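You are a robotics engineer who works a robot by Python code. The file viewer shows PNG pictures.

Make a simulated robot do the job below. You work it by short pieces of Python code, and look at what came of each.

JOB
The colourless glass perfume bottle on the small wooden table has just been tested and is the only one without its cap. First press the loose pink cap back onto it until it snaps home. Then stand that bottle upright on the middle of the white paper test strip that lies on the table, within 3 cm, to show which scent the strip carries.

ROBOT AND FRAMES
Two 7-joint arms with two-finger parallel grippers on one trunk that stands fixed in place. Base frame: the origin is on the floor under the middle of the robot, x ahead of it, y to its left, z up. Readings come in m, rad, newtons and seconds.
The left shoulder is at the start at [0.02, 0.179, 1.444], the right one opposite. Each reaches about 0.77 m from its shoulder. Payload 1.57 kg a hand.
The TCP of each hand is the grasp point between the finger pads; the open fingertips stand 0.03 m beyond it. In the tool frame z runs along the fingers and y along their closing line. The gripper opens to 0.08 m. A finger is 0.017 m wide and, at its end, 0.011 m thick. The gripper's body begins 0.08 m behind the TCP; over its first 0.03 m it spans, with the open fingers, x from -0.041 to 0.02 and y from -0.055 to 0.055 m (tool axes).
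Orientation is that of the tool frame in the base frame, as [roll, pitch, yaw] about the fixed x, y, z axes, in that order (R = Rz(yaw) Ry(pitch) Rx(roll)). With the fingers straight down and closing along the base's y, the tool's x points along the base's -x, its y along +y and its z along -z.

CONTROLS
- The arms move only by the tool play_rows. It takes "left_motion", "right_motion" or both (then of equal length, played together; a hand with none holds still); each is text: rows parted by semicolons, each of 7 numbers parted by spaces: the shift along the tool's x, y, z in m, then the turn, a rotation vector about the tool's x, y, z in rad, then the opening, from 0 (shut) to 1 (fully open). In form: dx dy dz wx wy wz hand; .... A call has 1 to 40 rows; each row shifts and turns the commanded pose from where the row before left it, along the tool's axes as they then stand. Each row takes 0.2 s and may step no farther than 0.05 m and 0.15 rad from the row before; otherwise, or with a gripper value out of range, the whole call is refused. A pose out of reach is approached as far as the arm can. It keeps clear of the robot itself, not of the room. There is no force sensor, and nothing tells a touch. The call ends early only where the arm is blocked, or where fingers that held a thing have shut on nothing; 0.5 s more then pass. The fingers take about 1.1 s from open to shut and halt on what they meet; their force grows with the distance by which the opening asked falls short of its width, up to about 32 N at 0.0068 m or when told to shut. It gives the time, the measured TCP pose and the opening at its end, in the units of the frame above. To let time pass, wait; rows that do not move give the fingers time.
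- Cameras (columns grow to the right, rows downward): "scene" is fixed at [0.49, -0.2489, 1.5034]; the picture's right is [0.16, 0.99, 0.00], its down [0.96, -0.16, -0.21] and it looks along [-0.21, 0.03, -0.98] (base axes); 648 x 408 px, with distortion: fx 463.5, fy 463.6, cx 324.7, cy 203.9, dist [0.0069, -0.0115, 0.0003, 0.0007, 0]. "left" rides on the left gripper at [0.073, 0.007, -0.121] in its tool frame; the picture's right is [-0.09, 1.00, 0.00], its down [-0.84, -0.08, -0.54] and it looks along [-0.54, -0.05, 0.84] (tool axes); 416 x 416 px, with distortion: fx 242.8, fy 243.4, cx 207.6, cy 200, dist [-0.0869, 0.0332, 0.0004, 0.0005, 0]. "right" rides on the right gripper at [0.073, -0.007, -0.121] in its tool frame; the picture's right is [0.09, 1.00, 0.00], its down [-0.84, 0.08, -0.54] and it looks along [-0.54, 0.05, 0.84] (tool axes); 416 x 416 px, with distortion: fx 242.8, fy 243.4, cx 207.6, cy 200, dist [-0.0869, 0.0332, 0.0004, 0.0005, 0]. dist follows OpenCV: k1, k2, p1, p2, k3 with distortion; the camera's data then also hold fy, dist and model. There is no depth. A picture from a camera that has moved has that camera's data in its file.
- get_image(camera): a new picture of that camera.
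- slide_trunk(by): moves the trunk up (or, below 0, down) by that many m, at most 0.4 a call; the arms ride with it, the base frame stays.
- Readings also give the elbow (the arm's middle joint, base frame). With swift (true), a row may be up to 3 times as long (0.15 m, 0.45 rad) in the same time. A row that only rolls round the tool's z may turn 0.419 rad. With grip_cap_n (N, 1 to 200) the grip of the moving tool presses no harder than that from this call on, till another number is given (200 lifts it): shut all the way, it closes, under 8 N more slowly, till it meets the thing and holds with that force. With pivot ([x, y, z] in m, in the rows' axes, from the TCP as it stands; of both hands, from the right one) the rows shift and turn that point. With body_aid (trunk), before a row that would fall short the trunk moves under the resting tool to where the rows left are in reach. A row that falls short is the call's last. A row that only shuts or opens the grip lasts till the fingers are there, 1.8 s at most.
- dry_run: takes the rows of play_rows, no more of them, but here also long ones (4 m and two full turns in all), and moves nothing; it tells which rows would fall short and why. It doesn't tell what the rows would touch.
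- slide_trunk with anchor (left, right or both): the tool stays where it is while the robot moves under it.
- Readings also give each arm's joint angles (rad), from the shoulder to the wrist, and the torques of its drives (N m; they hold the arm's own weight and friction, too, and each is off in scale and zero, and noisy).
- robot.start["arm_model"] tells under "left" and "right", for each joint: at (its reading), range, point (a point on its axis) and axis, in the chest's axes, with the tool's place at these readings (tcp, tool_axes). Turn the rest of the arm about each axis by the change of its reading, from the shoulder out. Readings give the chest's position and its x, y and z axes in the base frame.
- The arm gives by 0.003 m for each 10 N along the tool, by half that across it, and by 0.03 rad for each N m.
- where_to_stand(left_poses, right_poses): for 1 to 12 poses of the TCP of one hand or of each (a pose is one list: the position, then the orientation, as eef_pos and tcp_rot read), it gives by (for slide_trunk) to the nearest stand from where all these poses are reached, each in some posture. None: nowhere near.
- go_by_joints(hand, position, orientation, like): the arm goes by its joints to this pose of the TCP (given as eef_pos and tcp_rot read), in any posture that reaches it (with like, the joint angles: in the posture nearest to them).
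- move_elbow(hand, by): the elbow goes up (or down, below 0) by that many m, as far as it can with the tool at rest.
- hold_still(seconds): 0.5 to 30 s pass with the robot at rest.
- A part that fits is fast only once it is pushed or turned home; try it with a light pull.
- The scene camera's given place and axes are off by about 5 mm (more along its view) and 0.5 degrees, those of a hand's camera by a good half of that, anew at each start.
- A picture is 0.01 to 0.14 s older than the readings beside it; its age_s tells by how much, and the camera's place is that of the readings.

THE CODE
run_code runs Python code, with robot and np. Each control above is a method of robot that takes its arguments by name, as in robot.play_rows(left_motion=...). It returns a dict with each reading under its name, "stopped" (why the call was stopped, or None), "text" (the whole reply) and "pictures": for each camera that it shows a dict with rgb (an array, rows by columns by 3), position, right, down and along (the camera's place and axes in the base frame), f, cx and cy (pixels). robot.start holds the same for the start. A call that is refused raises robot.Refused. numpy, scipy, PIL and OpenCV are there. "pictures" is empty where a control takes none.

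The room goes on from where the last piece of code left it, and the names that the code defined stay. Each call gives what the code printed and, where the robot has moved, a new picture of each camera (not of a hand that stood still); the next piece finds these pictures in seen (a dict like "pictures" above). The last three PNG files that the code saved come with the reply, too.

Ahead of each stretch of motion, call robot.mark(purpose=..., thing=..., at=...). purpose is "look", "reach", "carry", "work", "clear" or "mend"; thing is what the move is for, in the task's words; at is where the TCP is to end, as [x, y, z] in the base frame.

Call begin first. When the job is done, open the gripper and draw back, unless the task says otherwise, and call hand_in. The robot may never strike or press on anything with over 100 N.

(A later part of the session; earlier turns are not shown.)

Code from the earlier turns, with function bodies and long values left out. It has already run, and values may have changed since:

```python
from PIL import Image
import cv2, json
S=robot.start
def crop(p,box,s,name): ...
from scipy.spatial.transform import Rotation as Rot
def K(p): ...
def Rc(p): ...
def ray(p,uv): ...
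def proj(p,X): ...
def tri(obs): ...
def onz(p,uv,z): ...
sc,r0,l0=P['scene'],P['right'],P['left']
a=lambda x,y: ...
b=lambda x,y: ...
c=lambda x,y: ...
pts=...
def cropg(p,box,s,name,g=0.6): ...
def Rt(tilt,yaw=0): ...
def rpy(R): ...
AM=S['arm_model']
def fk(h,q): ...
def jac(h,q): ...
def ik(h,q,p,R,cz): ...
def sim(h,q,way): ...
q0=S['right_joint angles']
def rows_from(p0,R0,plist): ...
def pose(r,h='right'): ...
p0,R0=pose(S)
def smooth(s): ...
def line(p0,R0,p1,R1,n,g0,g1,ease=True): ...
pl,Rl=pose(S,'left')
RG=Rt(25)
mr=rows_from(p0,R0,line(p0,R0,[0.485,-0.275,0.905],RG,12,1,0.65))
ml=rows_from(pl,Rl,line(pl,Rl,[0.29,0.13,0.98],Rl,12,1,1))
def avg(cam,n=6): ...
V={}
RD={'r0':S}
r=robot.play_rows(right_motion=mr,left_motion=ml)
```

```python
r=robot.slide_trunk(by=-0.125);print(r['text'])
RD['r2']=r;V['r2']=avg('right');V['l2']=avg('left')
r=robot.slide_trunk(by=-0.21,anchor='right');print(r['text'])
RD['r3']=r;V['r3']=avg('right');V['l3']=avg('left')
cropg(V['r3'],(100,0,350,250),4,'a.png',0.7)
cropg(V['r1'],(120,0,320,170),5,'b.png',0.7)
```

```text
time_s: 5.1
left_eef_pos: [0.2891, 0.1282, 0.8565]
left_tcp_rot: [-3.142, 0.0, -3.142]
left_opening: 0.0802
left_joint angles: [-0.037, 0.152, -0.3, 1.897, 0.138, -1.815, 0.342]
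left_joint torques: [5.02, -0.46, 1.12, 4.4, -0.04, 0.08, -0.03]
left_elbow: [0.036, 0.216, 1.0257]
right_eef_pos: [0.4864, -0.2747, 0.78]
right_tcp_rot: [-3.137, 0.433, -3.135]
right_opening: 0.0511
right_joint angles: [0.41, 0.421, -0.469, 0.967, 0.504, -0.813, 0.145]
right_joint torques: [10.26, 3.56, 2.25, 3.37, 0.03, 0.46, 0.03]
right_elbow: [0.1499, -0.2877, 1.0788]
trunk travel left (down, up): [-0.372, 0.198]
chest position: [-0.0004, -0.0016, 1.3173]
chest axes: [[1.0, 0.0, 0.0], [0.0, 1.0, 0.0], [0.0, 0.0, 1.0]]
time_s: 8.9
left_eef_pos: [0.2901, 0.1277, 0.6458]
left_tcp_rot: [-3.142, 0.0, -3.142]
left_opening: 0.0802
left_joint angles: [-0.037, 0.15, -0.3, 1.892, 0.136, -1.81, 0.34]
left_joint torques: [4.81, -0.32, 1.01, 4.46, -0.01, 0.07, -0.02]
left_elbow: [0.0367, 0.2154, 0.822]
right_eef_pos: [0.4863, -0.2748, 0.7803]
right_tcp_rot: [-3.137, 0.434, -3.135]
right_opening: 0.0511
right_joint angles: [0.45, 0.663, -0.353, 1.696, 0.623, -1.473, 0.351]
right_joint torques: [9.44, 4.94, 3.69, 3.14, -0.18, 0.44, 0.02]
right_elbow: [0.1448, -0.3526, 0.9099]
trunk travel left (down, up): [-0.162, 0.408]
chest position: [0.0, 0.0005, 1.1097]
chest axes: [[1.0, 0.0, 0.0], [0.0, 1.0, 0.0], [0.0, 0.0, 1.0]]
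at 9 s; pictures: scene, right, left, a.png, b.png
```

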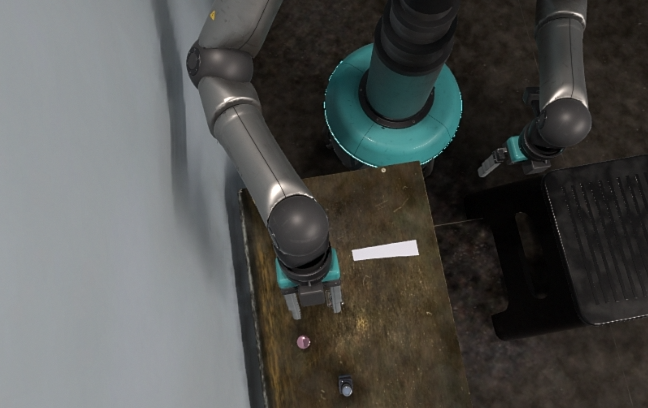

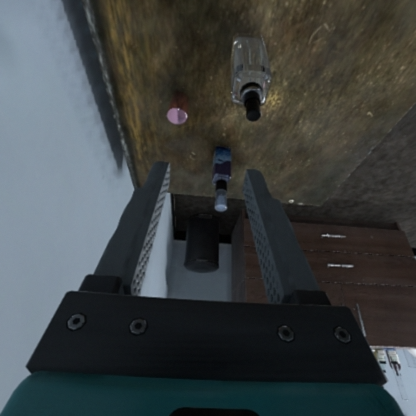

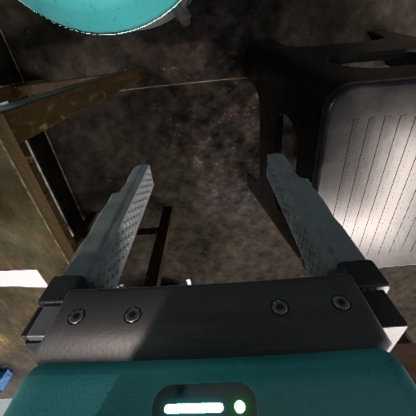

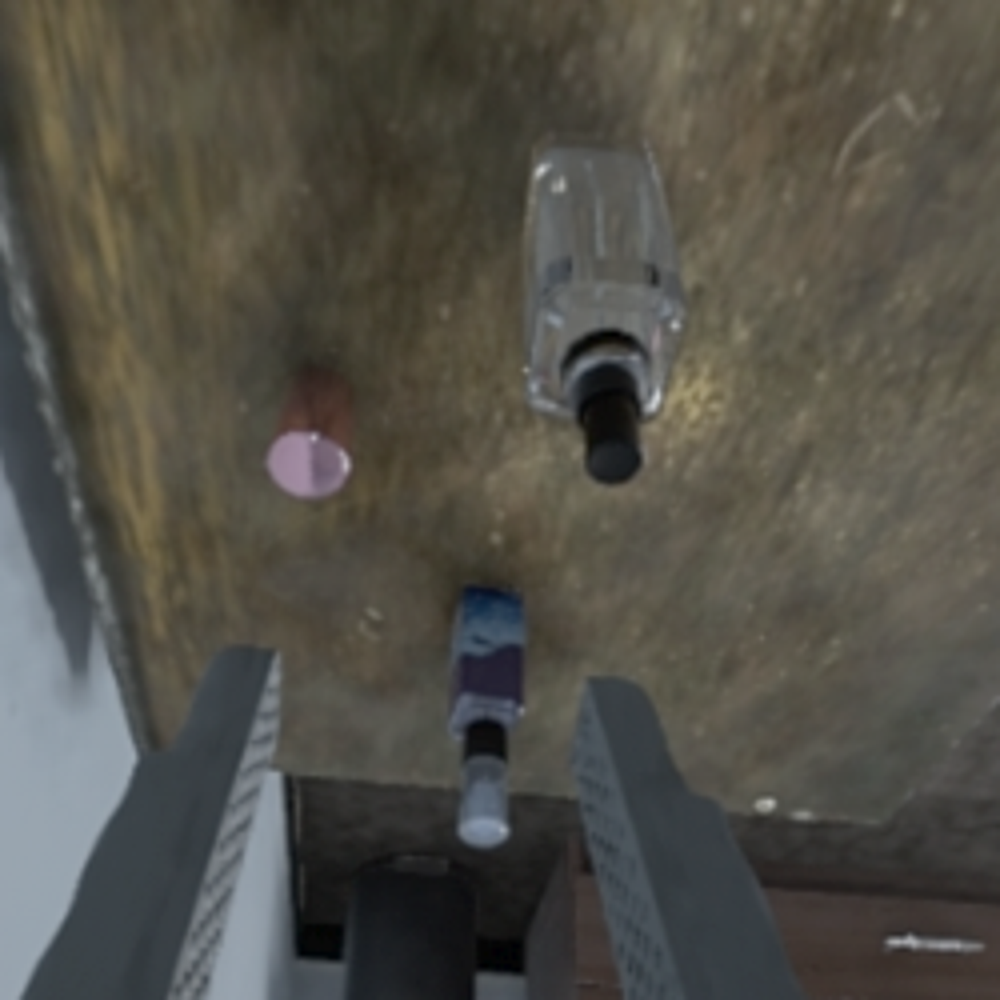

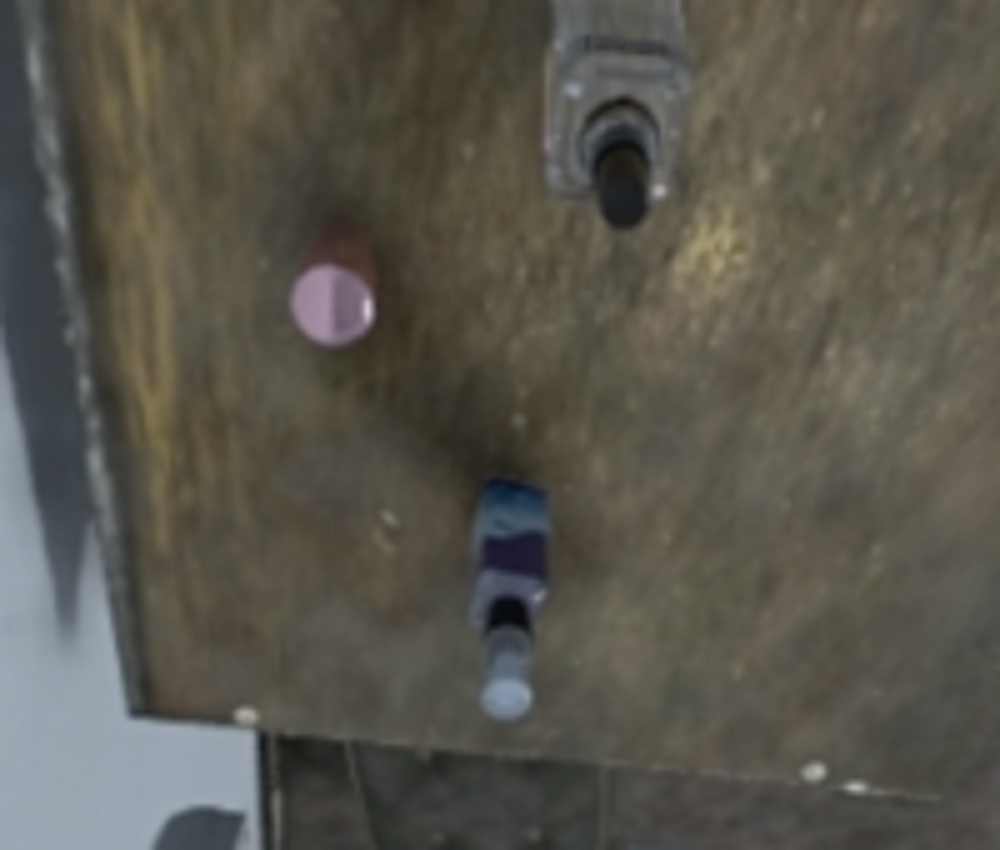

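```python
from scipy.optimize import least_squares
from scipy.sparse import lil_matrix
for k in ['0','1','2','3']: RD['l'+k]=RD['r'+k]
for k in ['r0','r1','r2','r3']:
    p,R=pose(RD[k]);print(k,(R.T@(V[k]['position']-p)).round(4),(R.T@Rc(V[k])).round(4).T.tolist())
X0,X1,Y0,Y1=0.23,0.80,-0.40,0.0;res=0.001
gx,gy=np.meshgrid(np.arange(X0,X1,res),np.arange(Y0,Y1,res),indexing='ij')
def ortho(p,z):
    Xs=np.c_[gx.ravel(),gy.ravel(),np.full(gx.size,z)]
    c=(Xs-p['position'])@Rc(p)
    uv=proj(p,Xs).reshape(*gx.shape,2).astype(np.float32)
    bad=((c[:,2]<0.02)|(np.hypot(c[:,0],c[:,1])>1.4*c[:,2])).reshape(gx.shape);uv[bad]=-10
    return cv2.remap(p['rgbf'].astype(np.float32),uv[...,0],uv[...,1],cv2.INTER_CUBIC)
O={k:ortho(V[k],0.607) for k in ['s0','r0','l0','r1','r3','l1']}
im=np.vstack([np.hstack([O[k] for k in ['s0','r0','l0']]),np.hstack([O[k] for k in ['r1','r3','l1']])])
Image.fromarray((255*(im.clip(0,255)/255)**0.7).astype(np.uint8)).save('a.png')
cropg(V['r3'],(130,145,290,225),8,'b.png',0.6)
cropg(V['r0'],(115,145,305,225),7,'c.png',0.6)
```

```text
r0 [ 0.0715 -0.0063 -0.1208] [[0.091, 0.9959, 0.0012], [-0.8375, 0.0772, -0.5409], [-0.5388, 0.0483, 0.8411]]
r1 [ 0.0722 -0.0071 -0.1225] [[0.0928, 0.9957, -0.0012], [-0.8378, 0.0775, -0.5404], [-0.538, 0.0512, 0.8414]]
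r2 [ 0.0735 -0.0068 -0.1211] [[0.0916, 0.9958, 0.0018], [-0.8361, 0.0779, -0.5429], [-0.5408, 0.0482, 0.8397]]
r3 [ 0.0734 -0.0068 -0.1212] [[0.0911, 0.9959, 0.0018], [-0.8366, 0.0775, -0.5422], [-0.5401, 0.0478, 0.8401]]
at 9 s; pictures: a.png, b.png, c.png
```

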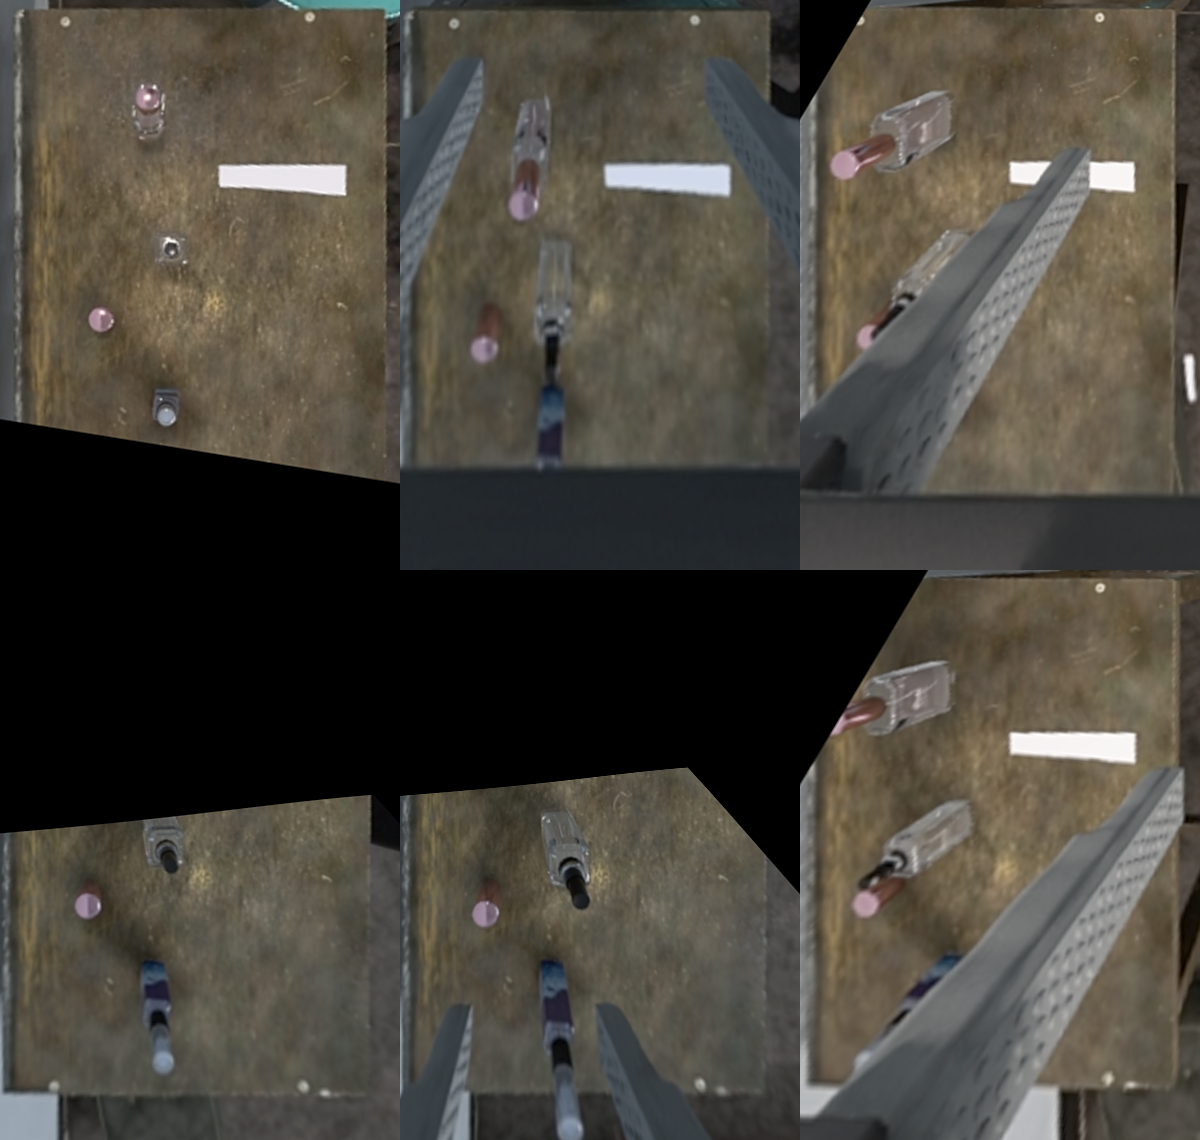

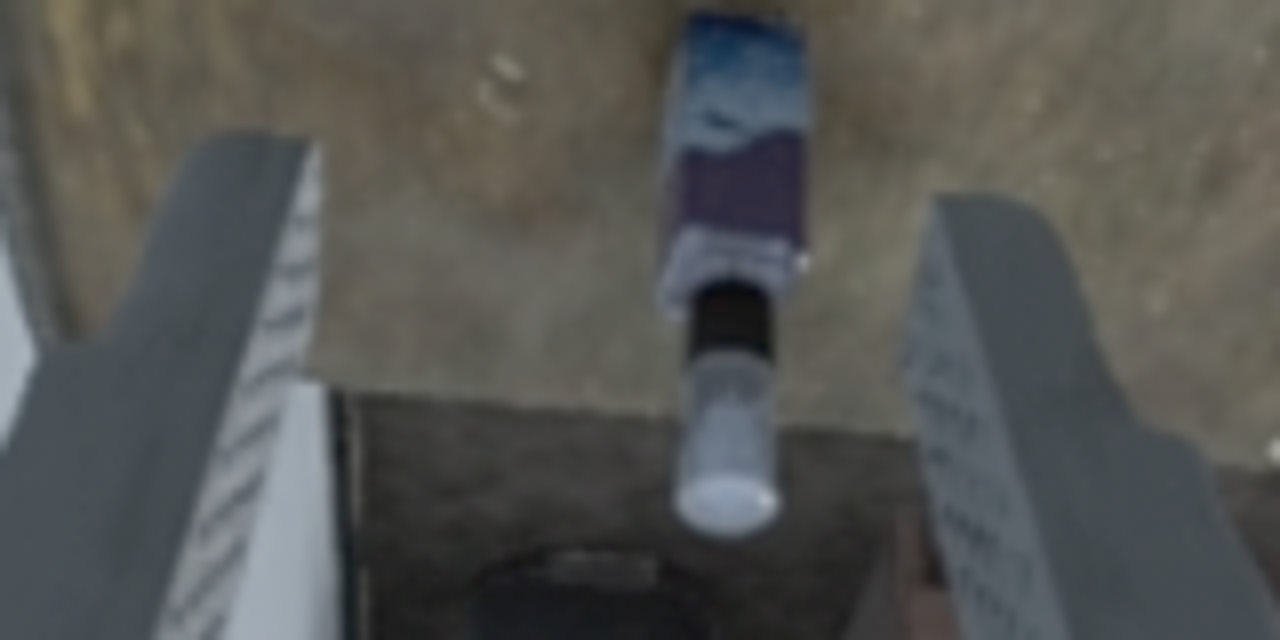

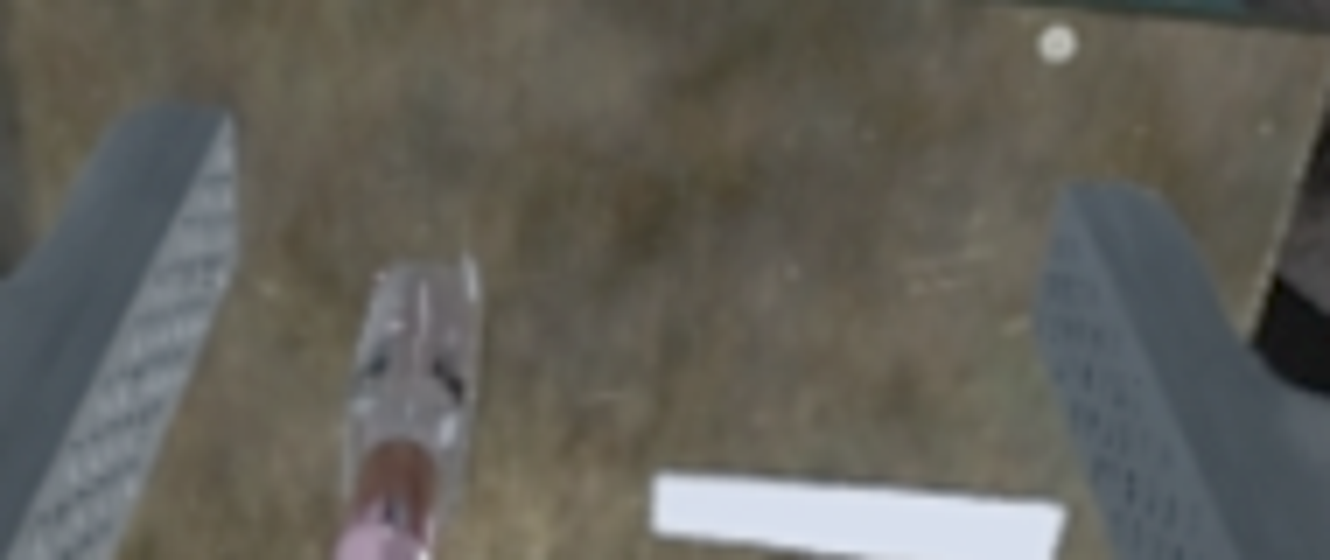

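```python
def orth(R): return Rot.from_matrix(R).as_matrix()
HE={}
for h,ks in [('right',['r0','r1','r2','r3']),('left',['l0','l1','l2','l3'])]:
    Rs=[pose(RD[k],h)[1].T@Rc(V[k]) for k in ks]
    HE[h]=(np.array([0.073,-0.007 if h=='right' else 0.007,-0.121]),Rot.from_matrix(Rs).mean().as_matrix())
def hand(k): return {'r':'right','l':'left','s':'scene'}[k[0]]
def toolpose(k):
    h=hand(k);p,R=pose(RD[k],h);t,Rh=HE[h]
    R2=orth(Rc(V[k]))@Rh.T;Rm=Rot.from_matrix([R,R2]).mean().as_matrix()
    p2=V[k]['position']-Rm@t
    return (p+p2)/2,Rm
TP={}
CAL={'right':np.zeros(6),'left':np.zeros(6),'scene':np.zeros(6)};DV={}
def cam(k,cal=None,dv=None):
    h=hand(k);c=CAL[h] if cal is None else cal;d=DV.get(k,np.zeros(6)) if dv is None else dv
    q=dict(V[k])
    if h=='scene':
        pos=V[k]['position']+c[:3];R=orth(Rc(V[k]))@Rot.from_rotvec(c[3:]).as_matrix()
    else:
        if k not in TP: TP[k]=toolpose(k)
        p,Rt_=TP[k];t,Rh=HE[h]
        pos=p+d[:3]+Rt_@(t+c[:3]);R=Rot.from_rotvec(d[3:]).as_matrix()@Rt_@Rh@Rot.from_rotvec(c[3:]).as_matrix()
    q.update(position=pos,right=R[:,0],down=R[:,1],along=R[:,2]);return q
def toolcam(c,h='right'):
    t,Rh=HE[h];R=Rh@Rot.from_rotvec(c[3:]).as_matrix();q=dict(V['r0']);q.update(position=t+c[:3],right=R[:,0],down=R[:,1],along=R[:,2]);return q
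def hp(o):
    g=np.log(o.mean(2).clip(1,255)+8);return (cv2.GaussianBlur(g,(0,0),1.3)-cv2.GaussianBlur(g,(0,0),7)).astype(np.float32)
ZT=0.607
def match(ka,kb,sr=20,hw=18,th=0.6,step=18):
    ca,cb=cam(ka),cam(kb);oa,ob=ortho(ca,ZT),ortho(cb,ZT);A,B=hp(oa),hp(ob);out=[]
    va=cv2.erode((oa.sum(2)>0).astype(np.uint8),np.ones((15,15)));vb=cv2.erode((ob.sum(2)>0).astype(np.uint8),np.ones((15,15)))
    m=hw+sr
    for i in range(m,A.shape[0]-m-50,step):
        for j in range(max(m,50),A.shape[1]-max(m,40),step):
            if va[i-hw:i+hw+1,j-hw:j+hw+1].min()==0 or vb[i-hw:i+hw+1,j-hw:j+hw+1].min()==0: continue
            cc=cv2.matchTemplate(B[i-m:i+m+1,j-m:j+m+1],A[i-hw:i+hw+1,j-hw:j+hw+1],cv2.TM_CCOEFF_NORMED)
            a_,b_=np.unravel_index(cc.argmax(),cc.shape)
            if cc.max()<th or min(a_,b_)==0 or max(a_,b_)==2*sr: continue
            sub=lambda l,c,r:(l-r)/(2*(l-2*c+r))
            di=a_-sr+sub(*cc[a_-1:a_+2,b_]);dj=b_-sr+sub(*cc[a_,b_-1:b_+2])
            out.append([X0+i*res,Y0+j*res,di*res,dj*res])
    out=np.array(out)
    if len(out)<4: print(ka,kb,'few',len(out));return None
    _,inl=cv2.estimateAffine2D(out[:,:2]*1000,(out[:,:2]+out[:,2:])*1000,ransacReprojThreshold=1.5);out=out[inl[:,0]>0]
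    print(ka,kb,len(inl),len(out),(out[:,2:].mean(0)*1000).round(1),(out[:,2:].std(0)*1000).round(1))
    z=np.full(len(out),ZT)
    return (ka,kb,proj(ca,np.c_[out[:,:2],z]),proj(cb,np.c_[out[:,:2]+out[:,2:],z]))
def onzv(p,uv,z):
    n=cv2.undistortPointsIter(np.array(uv,float).reshape(-1,1,2),K(p),np.array(p['dist'],float),None,None,(3,30,1e-9))[:,0]
    d=np.c_[n,np.ones(len(n))]@Rc(p).T;o=p['position'];return o+d*((z-o[2])/d[:,2])[:,None]
e8=lambda x,y:(130+x/8-.5,145+y/8-.5)
e7=lambda x,y:(115+x/7-.5,145+y/7-.5)
FT=[([0.0085,-0.02555,0.03],e8(318,138)),([0.0085,0.02555,0.03],e8(932,192)),([0.0085,-0.04,0.03],e7(232,106)),([0.0085,0.04,0.03],e7(1064,182))]
for X,uv in FT: print(proj(toolcam(np.zeros(6)),X)[0].round(1),np.round(uv,1))
def BA(M,wft=1.0):
    global ZT
    ks=sorted({k for m in M for k in m[:2] if k[0]!='s'})
    def un(x): return {'right':x[0:6],'left':x[6:12],'scene':x[12:18]},x[18],{k:x[19+6*i:25+6*i] for i,k in enumerate(ks)}
    def f(x,parts=False):
        cal,z,dv=un(x);cs={k:cam(k,cal[hand(k)],dv.get(k,np.zeros(6))) for k in {k for m in M for k in m[:2]}};r=[]
        for ka,kb,ua,ub in M: r.append(((onzv(cs[ka],ua,z)-onzv(cs[kb],ub,z))[:,:2]/0.0008).ravel())
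        if parts: return [round(float(a.std()*0.8),2) for a in r]
        for h,s in [('right',0.6),('left',0.6),('scene',1)]: r.append(cal[h]/(s*np.array([.004,.004,.006 if h=='scene' else .004,.008,.008,.008])))
        for k in ks: r.append(dv[k]/np.array([.0006]*3+[.0012]*3))
        tc=toolcam(cal['right'])
        for X,uv in FT: r.append(wft*(proj(tc,X)[0]-uv)/np.array([0.5,3.0]))
        return np.concatenate(r)
    x0=np.r_[CAL['right'],CAL['left'],CAL['scene'],ZT,np.concatenate([DV.get(k,np.zeros(6)) for k in ks])]
    s=least_squares(f,x0,x_scale=0.001)
    cal,ZT,dv=un(s.x);CAL.update(cal);DV.update(dv)
    sd=np.sqrt(np.diag(np.linalg.inv(s.jac.T@s.jac)))
    print('z',round(ZT,4),'+-',sd[18].round(4),{h:(c*1000).round(1).tolist() for h,c in cal.items()},'sd right',(sd[:6]*1000).round(1));print('res mm',f(s.x,True))
    print({k:(v*1000).round(1).tolist() for k,v in dv.items()})
    print('tips',[(proj(toolcam(cal['right']),X)[0]-uv).round(1).tolist() for X,uv in FT])
pairs=[('s0','r0'),('s0','l0'),('s0','l1'),('s0','r1'),('s0','r3'),('r1','r3'),('r2','r3'),('r0','r1'),('r0','r3'),('r0','l0'),('s0','l2')]
M=[m for m in (match(*p) for p in pairs) if m]
BA(M)
M=[m for m in (match(*p,sr=5,th=0.55) for p in pairs) if m]
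BA(M)
```

```text
[171.2 156. ] [169.2 161.8]
[247.  162.5] [246.  168.5]
[149.5 154.2] [147.6 159.6]
[267.9 164.4] [266.5 170.5]
s0 r0 263 239 [ -2.2 -14.6] [2.3 1.5]
s0 l0 217 207 [-4.3 -8.8] [2.8 2. ]
s0 l1 207 196 [-3.5 -7.7] [2.2 1.3]
s0 r1 137 125 [  2.  -14.9] [0.9 1.4]
s0 r3 113 109 [  1.5 -16. ] [1.4 2. ]
r1 r3 151 132 [-0.9 -1.5] [0.7 0.8]
r2 r3 216 215 [-0.  -0.2] [0.2 0.1]
r0 r1 135 116 [6.2 0.1] [0.5 0.4]
r0 r3 146 102 [ 5.6 -1.5] [0.4 0.5]
r0 l0 216 187 [-2.6  5.9] [0.5 0.4]
s0 l2 163 135 [-4.6 -5.5] [2.8 1.4]
z 0.5979 +- 0.0013 {'right': [3.2, 0.5, 2.1, -4.7, 1.6, 0.0], 'left': [-1.9, -0.0, -2.8, -0.7, 4.9, -1.2], 'scene': [2.2, -5.2, -4.3, -4.3, -6.7, 3.2]} sd right [0.8 0.3 0.8 0.9 1.4 1.2]
res mm [0.34, 0.26, 0.35, 0.27, 0.22, 0.32, 0.15, 0.3, 0.31, 0.3, 0.3]
{'l0': [0.1, -0.5, -0.4, 0.1, 0.3, -0.6], 'l1': [0.2, 0.2, 0.3, 0.4, 0.1, 0.1], 'l2': [-0.1, 0.3, 0.3, -0.2, -0.5, 0.8], 'r0': [0.9, 0.2, -0.0, -0.6, 0.2, 0.5], 'r1': [-0.1, -0.6, -0.0, 0.5, -0.7, 0.0], 'r2': [-0.5, 0.1, -0.0, -0.0, -0.1, 0.4], 'r3': [-0.4, 0.4, -0.1, 0.5, 0.1, -0.4]}
tips [[0.3, -1.3], [-0.5, -1.6], [0.2, -0.9], [-0.1, -1.7]]
s0 r0 286 263 [ 0. -0.] [0.4 0.3]
s0 l0 238 229 [-0.  0.] [0.3 0.3]
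s0 l1 221 206 [0.  0.1] [0.3 0.3]
s0 r1 130 130 [ 0. -0.] [0.3 0.2]
s0 r3 134 127 [ 0.  -0.1] [0.3 0.2]
r1 r3 154 142 [-0.  0.] [0.4 0.2]
r2 r3 240 239 [ 0. -0.] [0.2 0.1]
r0 r1 145 137 [-0.1 -0. ] [0.5 0.3]
r0 r3 151 128 [-0.1  0. ] [0.4 0.3]
r0 l0 233 217 [-0. -0.] [0.4 0.3]
s0 l2 174 160 [ 0. -0.] [0.2 0.3]
z 0.5981 +- 0.0013 {'right': [3.2, 0.4, 2.1, -5.2, 1.9, 0.4], 'left': [-1.8, -0.1, -2.9, -1.1, 5.3, -1.0], 'scene': [3.5, -5.6, -4.1, -3.0, -6.3, 3.5]} sd right [0.8 0.3 0.8 0.9 1.4 1.2]
res mm [0.32, 0.27, 0.34, 0.24, 0.25, 0.3, 0.15, 0.37, 0.35, 0.36, 0.28]
{'l0': [0.1, -0.3, -0.4, -0.2, 0.4, -0.5], 'l1': [0.0, 0.0, 0.5, 0.5, 0.1, 0.1], 'l2': [-0.0, 0.3, 0.1, -0.1, -0.5, 0.7], 'r0': [0.9, 0.1, -0.1, -0.4, 0.3, 0.6], 'r1': [-0.2, -0.7, -0.0, 0.6, -0.8, -0.1], 'r2': [-0.5, 0.2, 0.0, -0.2, -0.2, 0.4], 'r3': [-0.4, 0.4, 0.0, 0.3, 0.2, -0.4]}
tips [[0.3, -1.3], [-0.5, -1.7], [0.2, -1.0], [-0.1, -1.8]]
at 9 s; pictures: none, as the robot has not moved
```

```python
def circ(c,r,z,n=72):
    t=np.linspace(0,2*np.pi,n);return np.c_[c[0]+r*np.cos(t),c[1]+r*np.sin(t),np.full(n,z)]
def zoom(k,X,half,size=600,curves=(),g=0.6,ctr=None):
    c=cam(k);uv=proj(c,X)[0] if ctr is None else np.array(ctr);u0,v0=int(round(uv[0]))-half,int(round(uv[1]))-half;s=size/(2*half)
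    im=Image.fromarray((255*(c['rgbf']/255.)**g).astype(np.uint8)).crop((u0,v0,u0+2*half,v0+2*half)).resize((size,size),Image.BICUBIC);im=np.array(im)
    cols=[(0,255,0),(255,255,0),(0,255,255),(255,80,80),(255,0,255),(80,160,255)]
    for i,cu in enumerate(curves):
        for p in (proj(c,cu)-[u0,v0]+.5)*s: cv2.circle(im,(int(round(p[0])),int(round(p[1]))),1,cols[i%6],-1)
    print(k,'origin',u0,v0,'scale',s);return im
def sheet(ims,nc,name):
    while len(ims)%nc: ims.append(np.zeros_like(ims[0]))
    Image.fromarray(np.vstack([np.hstack(ims[i:i+nc]) for i in range(0,len(ims),nc)])).save(name)
print([ (proj(toolcam(CAL['right']),X)[0]-uv).round(1) for X,uv in [([-0.0085,0.02555,0.03],e8(900,365)),([-0.0085,-0.04,0.03],e7(238,255)),([-0.0085,0.04,0.03],e7(1032,315))]])
capX=tri([(cam('s0'),(285+222/12-.5,275+808/12-.5)),(cam('r0'),(135+228/12-.5,225+527/12-.5)),(cam('r1'),(120+333/5-.5,305/5-.5)),(cam('r3'),(100+309/4-.5,464/4-.5))]);print(capX)
noz=tri([(cam('s0'),(285+597/12-.5,275+280/12-.5)),(cam('r1'),(120+624/5-.5,203/5-.5)),(cam('r3'),(100+613/4-.5,462/4-.5))]);print(noz)
sheet([zoom(k,noz[0]-[0,0,0.02],h) for k,h in [('s0',15),('r0',20),('r1',20),('r3',30),('l1',15),('l2',20)]],3,'a.png')
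cx,cy,cz=capX[0]
sheet([zoom(k,capX[0]-[0,0,0.015],h,curves=[circ((cx,cy),0.0122,cz,36),circ((cx,cy),0.0122,ZT,36)]) for k,h in [('s0',15),('r0',20),('r1',20),('r3',30),('l1',15),('l2',20)]],3,'b.png')
```

```text
[array([-0.6, -1.6]), array([0.2, 0.2]), array([-0.7,  0.7])]
(array([ 0.5528, -0.31  ,  0.6283]), [[0.1, -0.1], [-0.1, -0.2], [0.0, 0.1], [0.1, 0.3]])
(array([ 0.4857, -0.2422,  0.7002]), [[0.2, -0.2], [-0.1, 0.4], [-0.4, -0.3]])
s0 origin 319 283 scale 20.0
r0 origin 161 248 scale 15.0
r1 origin 223 12 scale 15.0
r3 origin 221 69 scale 10.0
l1 origin 33 195 scale 20.0
l2 origin -10 230 scale 15.0
s0 origin 288 326 scale 20.0
r0 origin 134 243 scale 15.0
r1 origin 167 35 scale 15.0
r3 origin 148 78 scale 10.0
l1 origin 34 203 scale 20.0
l2 origin -1 232 scale 15.0
at 9 s; pictures: a.png, b.png
```

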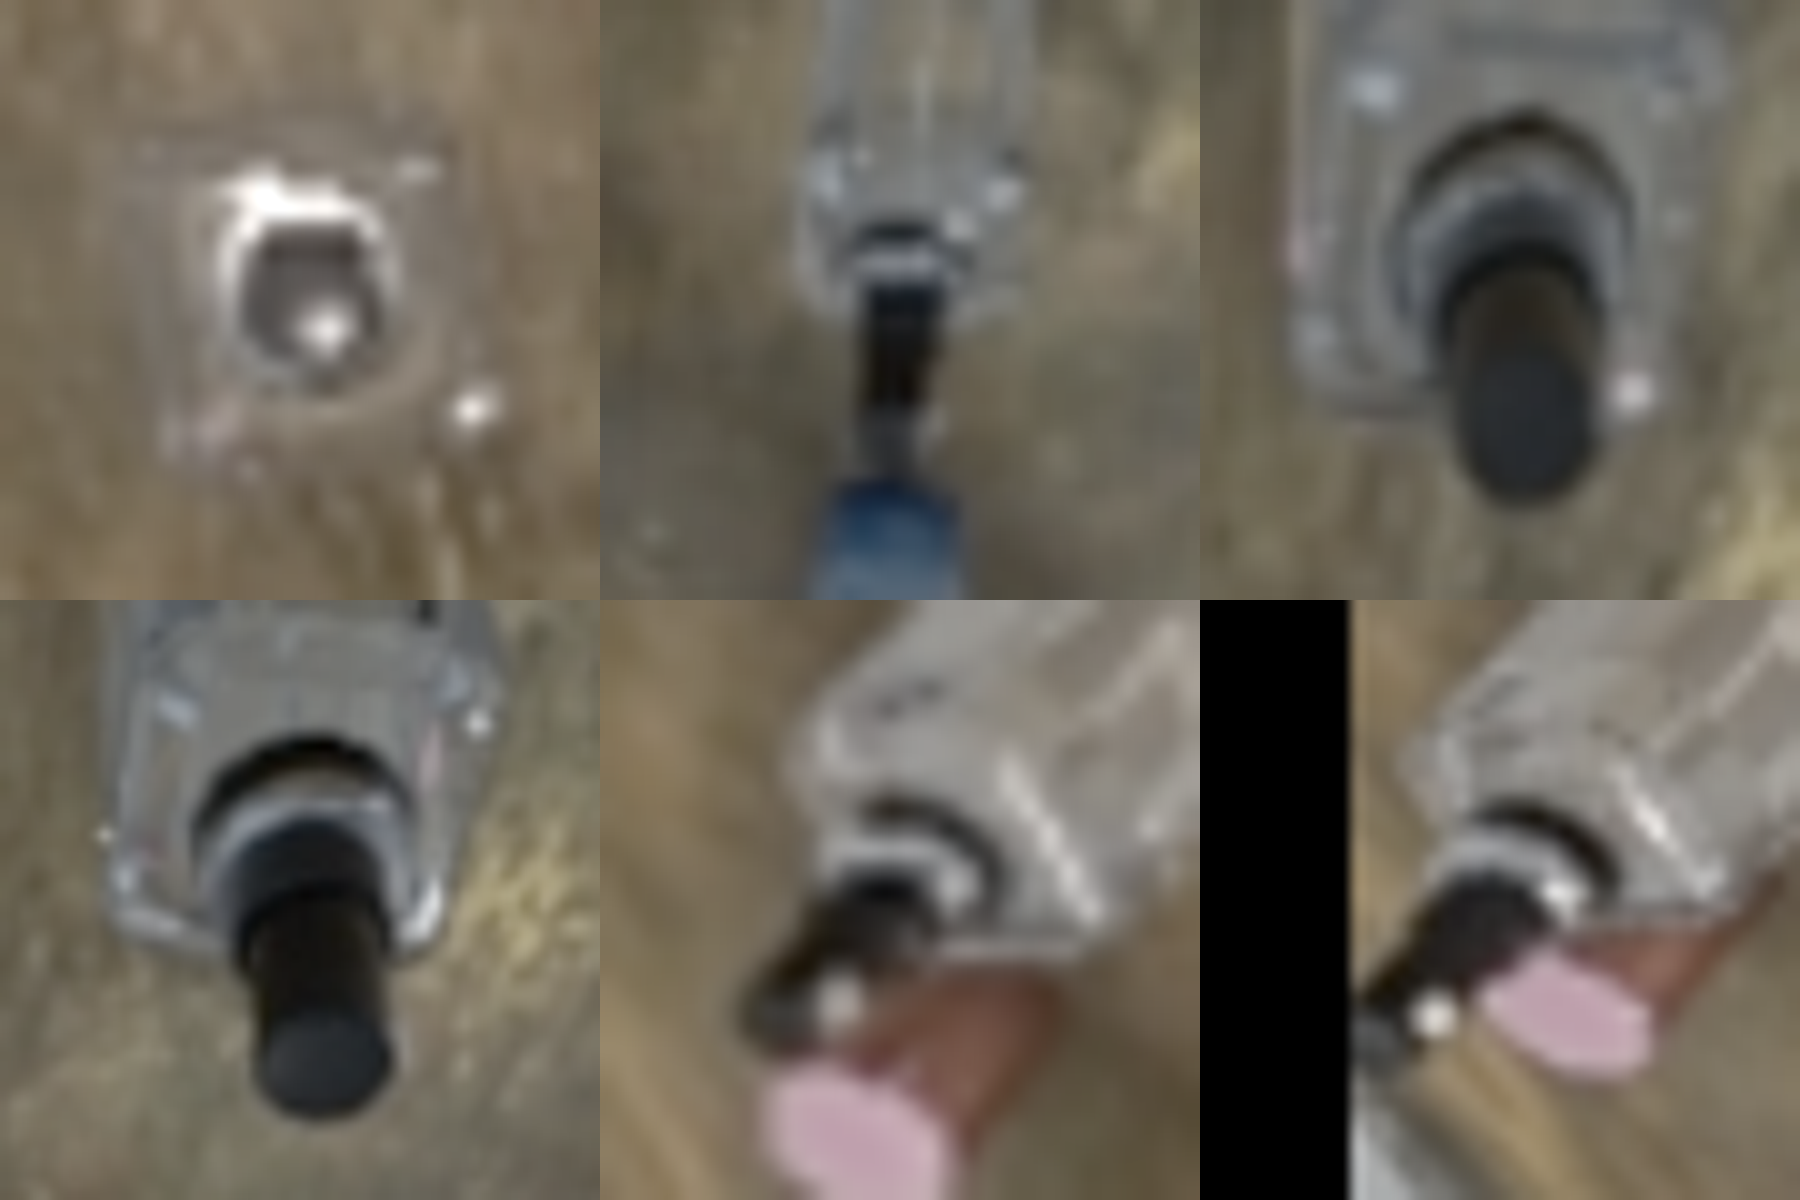

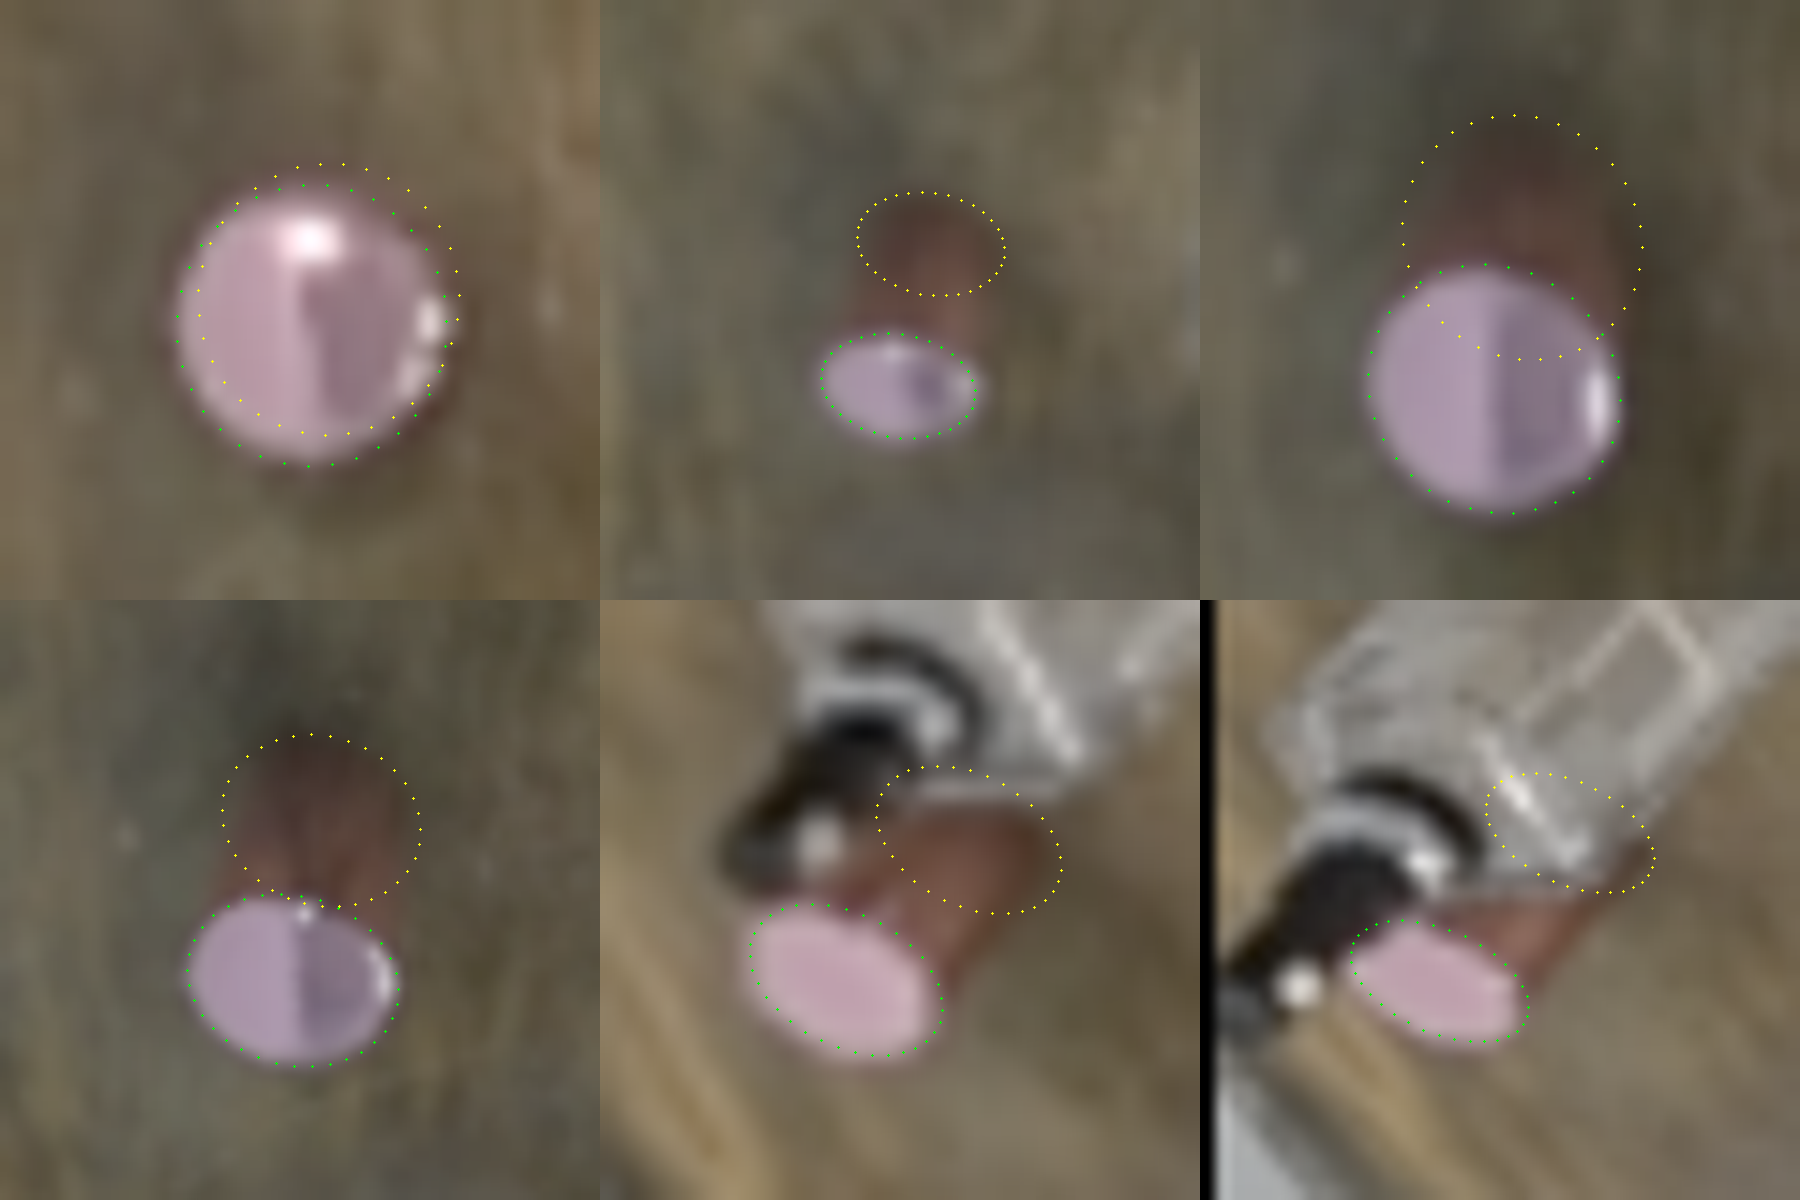

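```python
def px(k,o,s,x,y): return (cam(k),(o[0]+x/s-.5,o[1]+y/s-.5))
print(tri([px('s0',(319,283),20,311,299),px('r1',(223,12),15,328,430),px('r3',(221,69),10,323,463),px('l1',(33,195),20,205,400),px('r0',(161,248),15,294,432)]))
B=np.array([0.4857,-0.2422])
def near_z(k,uv,r,c):
    # height at which the ray meets the near side of a vertical cylinder
    o,d=ray(cam(k),uv);a_=d[:2]@d[:2];m=o[:2]-c;b_=m@d[:2];t=(-b_-np.sqrt(b_*b_-a_*(m@m-r*r)))/a_;return (o+t*d).round(4)
for nm,y,r_ in [('ring bottom',135,0.0093),('ring top',190,0.0093),('collar bottom',217,0.0066),('collar top',280,0.0066)]:
    print(nm,near_z('r3',px('r3',(221,69),10,305,y)[1],r_,B))
for nm,y,r_ in [('ring bottom',112,0.0093),('ring top',165,0.0093),('collar top',240,0.0066)]:
    print(nm,near_z('r1',px('r1',(223,12),15,320,y)[1],r_,B))
def sq(c,hx,hy,z):
    t=np.linspace(-1,1,12);o=np.ones(12);P_=np.vstack([np.c_[t,o],np.c_[t,-o],np.c_[o,t],np.c_[-o,t]])*[hx,hy]+c;return np.c_[P_,np.full(len(P_),z)]
cur=[circ(B,0.0055,0.700,30),circ(B,0.0066,0.683,30),circ(B,0.0093,0.677,30),circ(B,0.0093,0.669,30),sq(B,0.015,0.016,ZT),sq(B,0.015,0.016,0.665)]
sheet([zoom(k,[*B,0.665],h,curves=cur) for k,h in [('s0',15),('r0',28),('r1',26),('r3',50),('l1',20),('l2',26)]],3,'a.png')
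strip=[tri([(cam('s0'),pts[k][0][1]),(cam('r0'),pts[k][1][1]),(cam('l0'),pts[k][2][1])]) for k in ['s1','s2','s3','s4']];print(strip)
SM=np.mean([s[0] for s in strip],0);print(SM)
print('pink',tri([(cam(k),pts['pinkbottle top'][i][1]) for i,k in enumerate(['s0','r0','l0'])]))
print('blue',tri([(cam('s0'),a(468,964)),(cam('r1'),(120+507/5-.5,696/5-.5)),(cam('r3'),(100+484/4-.5,830/4-.5))]))
```

```text
(array([ 0.4853, -0.2421,  0.7002]), [[0.4, -0.1], [0.1, -0.1], [-0.1, -0.6], [-0.2, 0.7], [-0.2, -0.5]])
ring bottom [ 0.4765 -0.2437  0.6706]
ring top [ 0.4766 -0.2441  0.6783]
collar bottom [ 0.4792 -0.2435  0.6779]
collar top [ 0.4793 -0.244   0.6863]
ring bottom [ 0.4764 -0.2432  0.6691]
ring top [ 0.4765 -0.2436  0.6785]
collar top [ 0.4792 -0.2433  0.6844]
s0 origin 319 283 scale 20.0
r0 origin 153 235 scale 10.714285714285714
r1 origin 217 1 scale 11.538461538461538
r3 origin 200 38 scale 6.0
l1 origin 31 186 scale 15.0
l2 origin -10 218 scale 11.538461538461538
[(array([ 0.3999, -0.1932,  0.598 ]), [[-0.3, 0.2], [0.3, 0.2], [-0.1, -0.2]]), (array([ 0.4204, -0.1926,  0.5986]), [[-0.4, -0.2], [0.1, -0.1], [0.3, 0.3]]), (array([ 0.4002, -0.0661,  0.5976]), [[-0.2, -0.2], [-0.1, 0.1], [0.3, 0.0]]), (array([ 0.4301, -0.0659,  0.5985]), [[0.2, 0.1], [0.2, -0.4], [-0.4, 0.4]])]
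[ 0.41265  -0.12945   0.598175]
pink (array([ 0.3506, -0.2633,  0.7079]), [[0.0, 0.0], [-0.1, 0.2], [0.0, -0.3]])
blue (array([ 0.6348, -0.2474,  0.6963]), [[0.0, -0.1], [0.0, 0.1], [-0.0, -0.1]])
at 9 s; pictures: a.png
```

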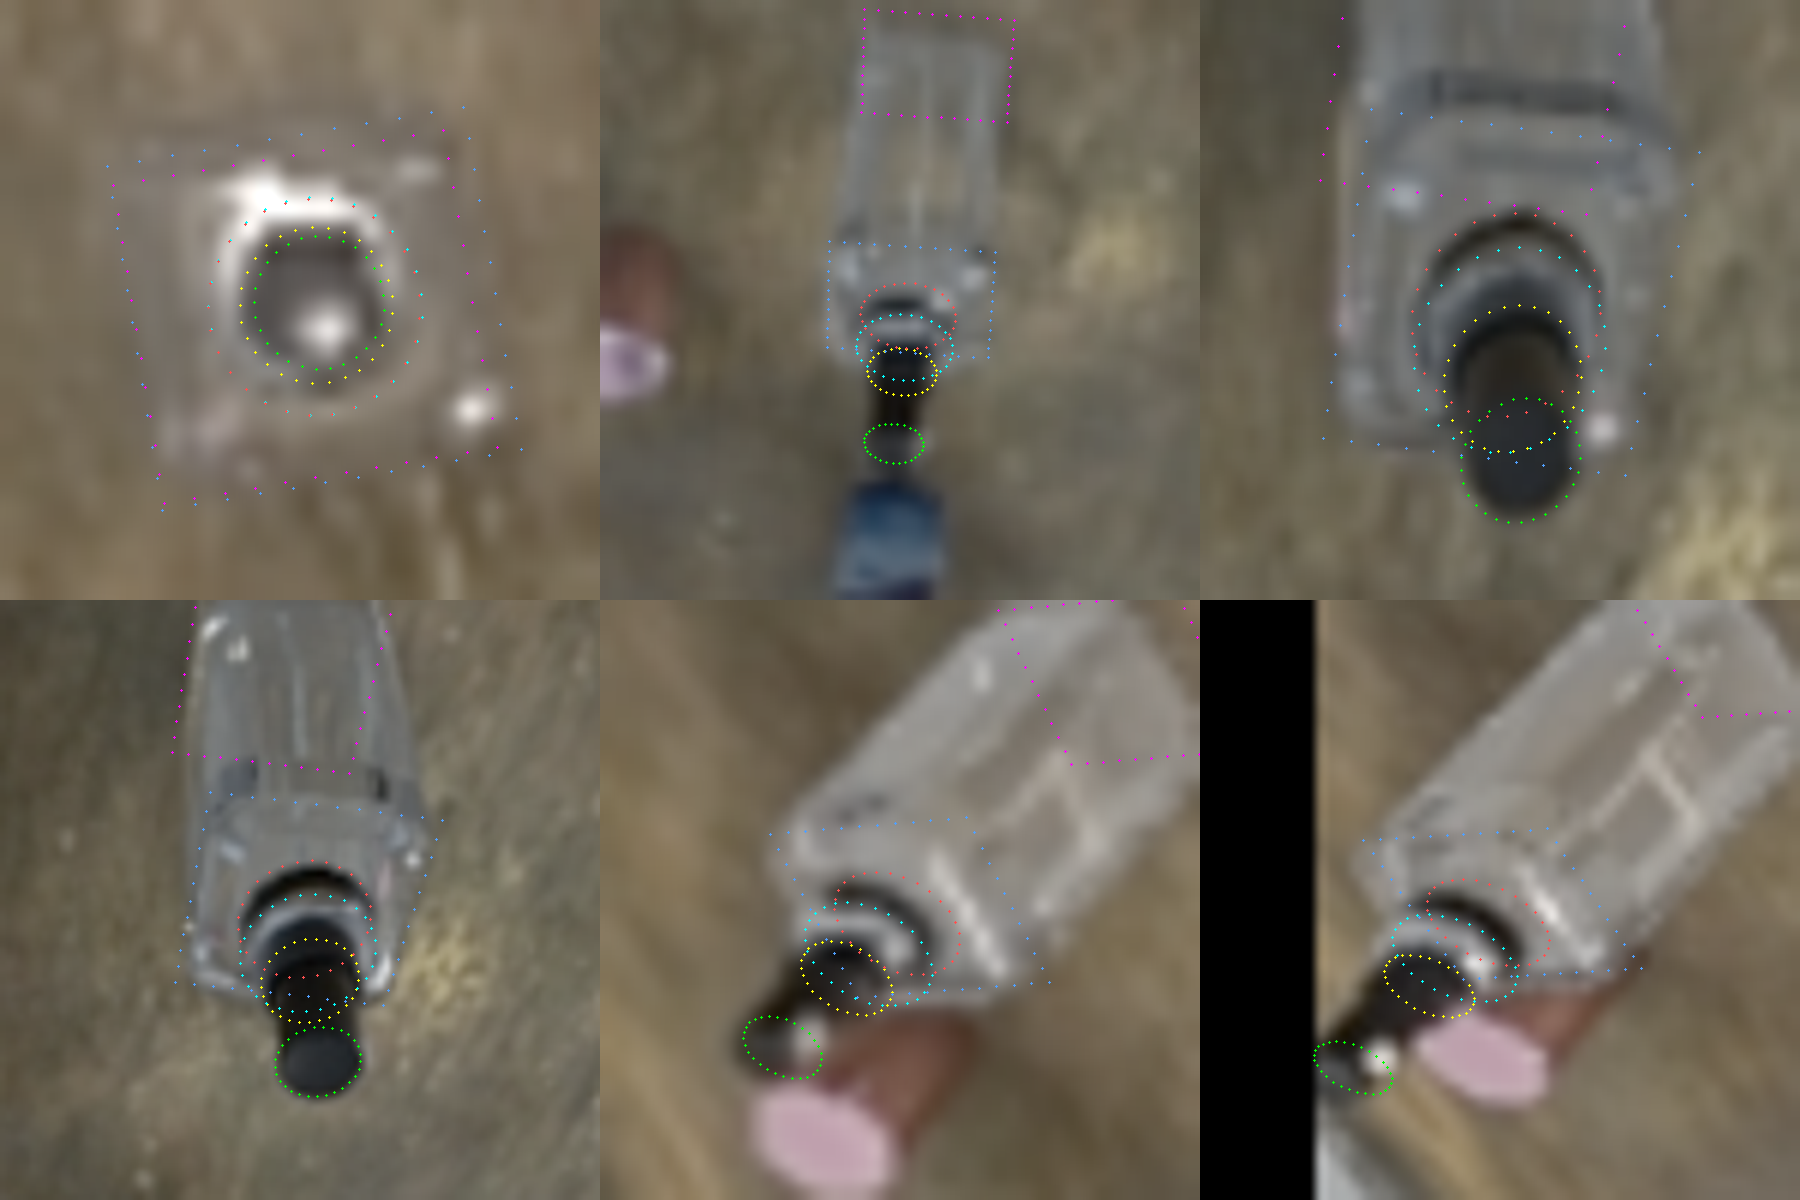

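```python
B=np.array([0.4855,-0.2421]);CAP=np.array([0.5528,-0.3100,0.6283])
def best(k):
    cam(k);p,R=TP[k];d=DV.get(k,np.zeros(6));return p+d[:3],Rot.from_rotvec(d[3:]).as_matrix()@R
from math import comb
def bez(P_,n,ease=True):
    P_=np.array(P_,float);m=len(P_)-1;t=np.linspace(0,1,400)
    C=sum(comb(m,i)*(t**i*(1-t)**(m-i))[:,None]*P_[i] for i in range(m+1));L=np.r_[0,np.cumsum(np.linalg.norm(np.diff(C,axis=0),axis=1))]
    s=np.arange(1,n+1)/n;s=smooth(s) if ease else s
    return np.array([np.interp(s*L[-1],L,C[:,j]) for j in range(3)]).T
OBS={'bottle':np.vstack([circ(B,0.006,0.701),sq(B,0.016,0.016,0.67),sq(B,0.016,0.016,0.64)]),
'pink':np.vstack([circ((0.3506,-0.2633),0.013,0.71),sq(np.array([0.3506,-0.2633]),0.025,0.016,0.68)]),
'blue':np.vstack([circ((0.6348,-0.2474),0.009,0.698),sq(np.array([0.6348,-0.2474]),0.013,0.013,0.66)])}
BOX=[([-0.009,-0.04,-0.01],[0.009,0.04,0.03]),([-0.014,-0.046,-0.08],[0.014,0.046,-0.01]),([-0.041,-0.046,-0.16],[0.025,0.046,-0.08]),([0.04,-0.035,-0.16],[0.105,0.03,-0.10])]
def clear(path,R):
    o={}
    for k,Pn in OBS.items():
        o[k]=round(min(np.linalg.norm(np.maximum(0,np.maximum(lo-(Pn-p)@R,(Pn-p)@R-hi)),axis=1).min() for p in path for lo,hi in BOX),4)
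    return o
pc,Rcur=best('r3');print(pc,Rcur)
G=np.array([CAP[0],CAP[1],0.6165])-0.019*Rcur[:,2];PG=G-0.04*Rcur[:,2];print(G,PG)
path=bez([pc,[0.508,-0.311,0.745],PG],8)
cl=clear(np.vstack([path,G]),Rcur);print(cl)
mr=rows_from(pc,Rcur,[(p,Rcur,0.65) for p in path])
d=robot.dry_run(right_motion=rows_from(pc,Rcur,[(p,Rcur,0.65) for p in [*path,G]]))['text'];print(d)
if min(cl.values())>0.012 and 'every row' in d:
    robot.mark(purpose='reach',thing='loose pink cap',at=G.tolist())
    r=robot.play_rows(right_motion=mr);print(r['text'])
    RD['r4']=r;V['r4']=avg('right')
```

```text
[ 0.48571711 -0.2742891   0.78032875] [[-0.9071703  -0.00378889  0.42074659]
 [-0.00516041  0.99998443 -0.00212131]
 [-0.420732   -0.00409562 -0.90717573]]
[ 0.54480581 -0.3099597   0.63373634] [ 0.52797595 -0.30987484  0.67002337]
{'bottle': np.float64(0.0114), 'pink': np.float64(0.0289), 'blue': np.float64(0.0697)}
every row is in reach
at 9 s; pictures: scene
```

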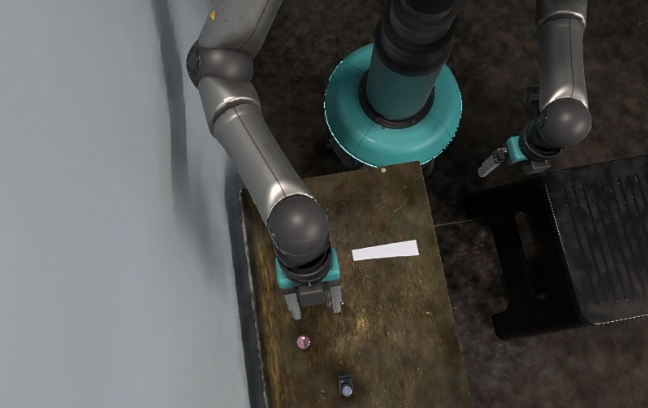

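```python
path=bez([pc,[0.515,-0.315,0.755],PG],8)
cl=clear(np.vstack([bez([pc,[0.515,-0.315,0.755],PG],30),G]),Rcur);print(cl)
mr=rows_from(pc,Rcur,[(p,Rcur,0.65) for p in path])
if min(cl.values())>0.012:
    robot.mark(purpose='reach',thing='loose pink cap',at=G.tolist())
    r=robot.play_rows(right_motion=mr);print(r['text'])
    RD['r4']=r;V['r4']=avg('right')
    M+= [m for m in (match(*p,sr=6,th=0.55) for p in [('r3','r4'),('r1','r4'),('s0','r4')]) if m]
    BA(M)
    sheet([zoom('r4',CAP-[0,0,0.015],40,800,curves=[circ(CAP,0.012,CAP[2]),circ(CAP,0.012,ZT)]),zoom('r4',[*B,0.685],50,800,curves=[circ(B,0.0053,0.700),circ(B,0.0088,0.678),circ(B,0.0088,0.671)])],2,'a.png')
```

```text
{'bottle': np.float64(0.0114), 'pink': np.float64(0.0289), 'blue': np.float64(0.0697)}
at 9 s; pictures: none, as the robot has not moved
```

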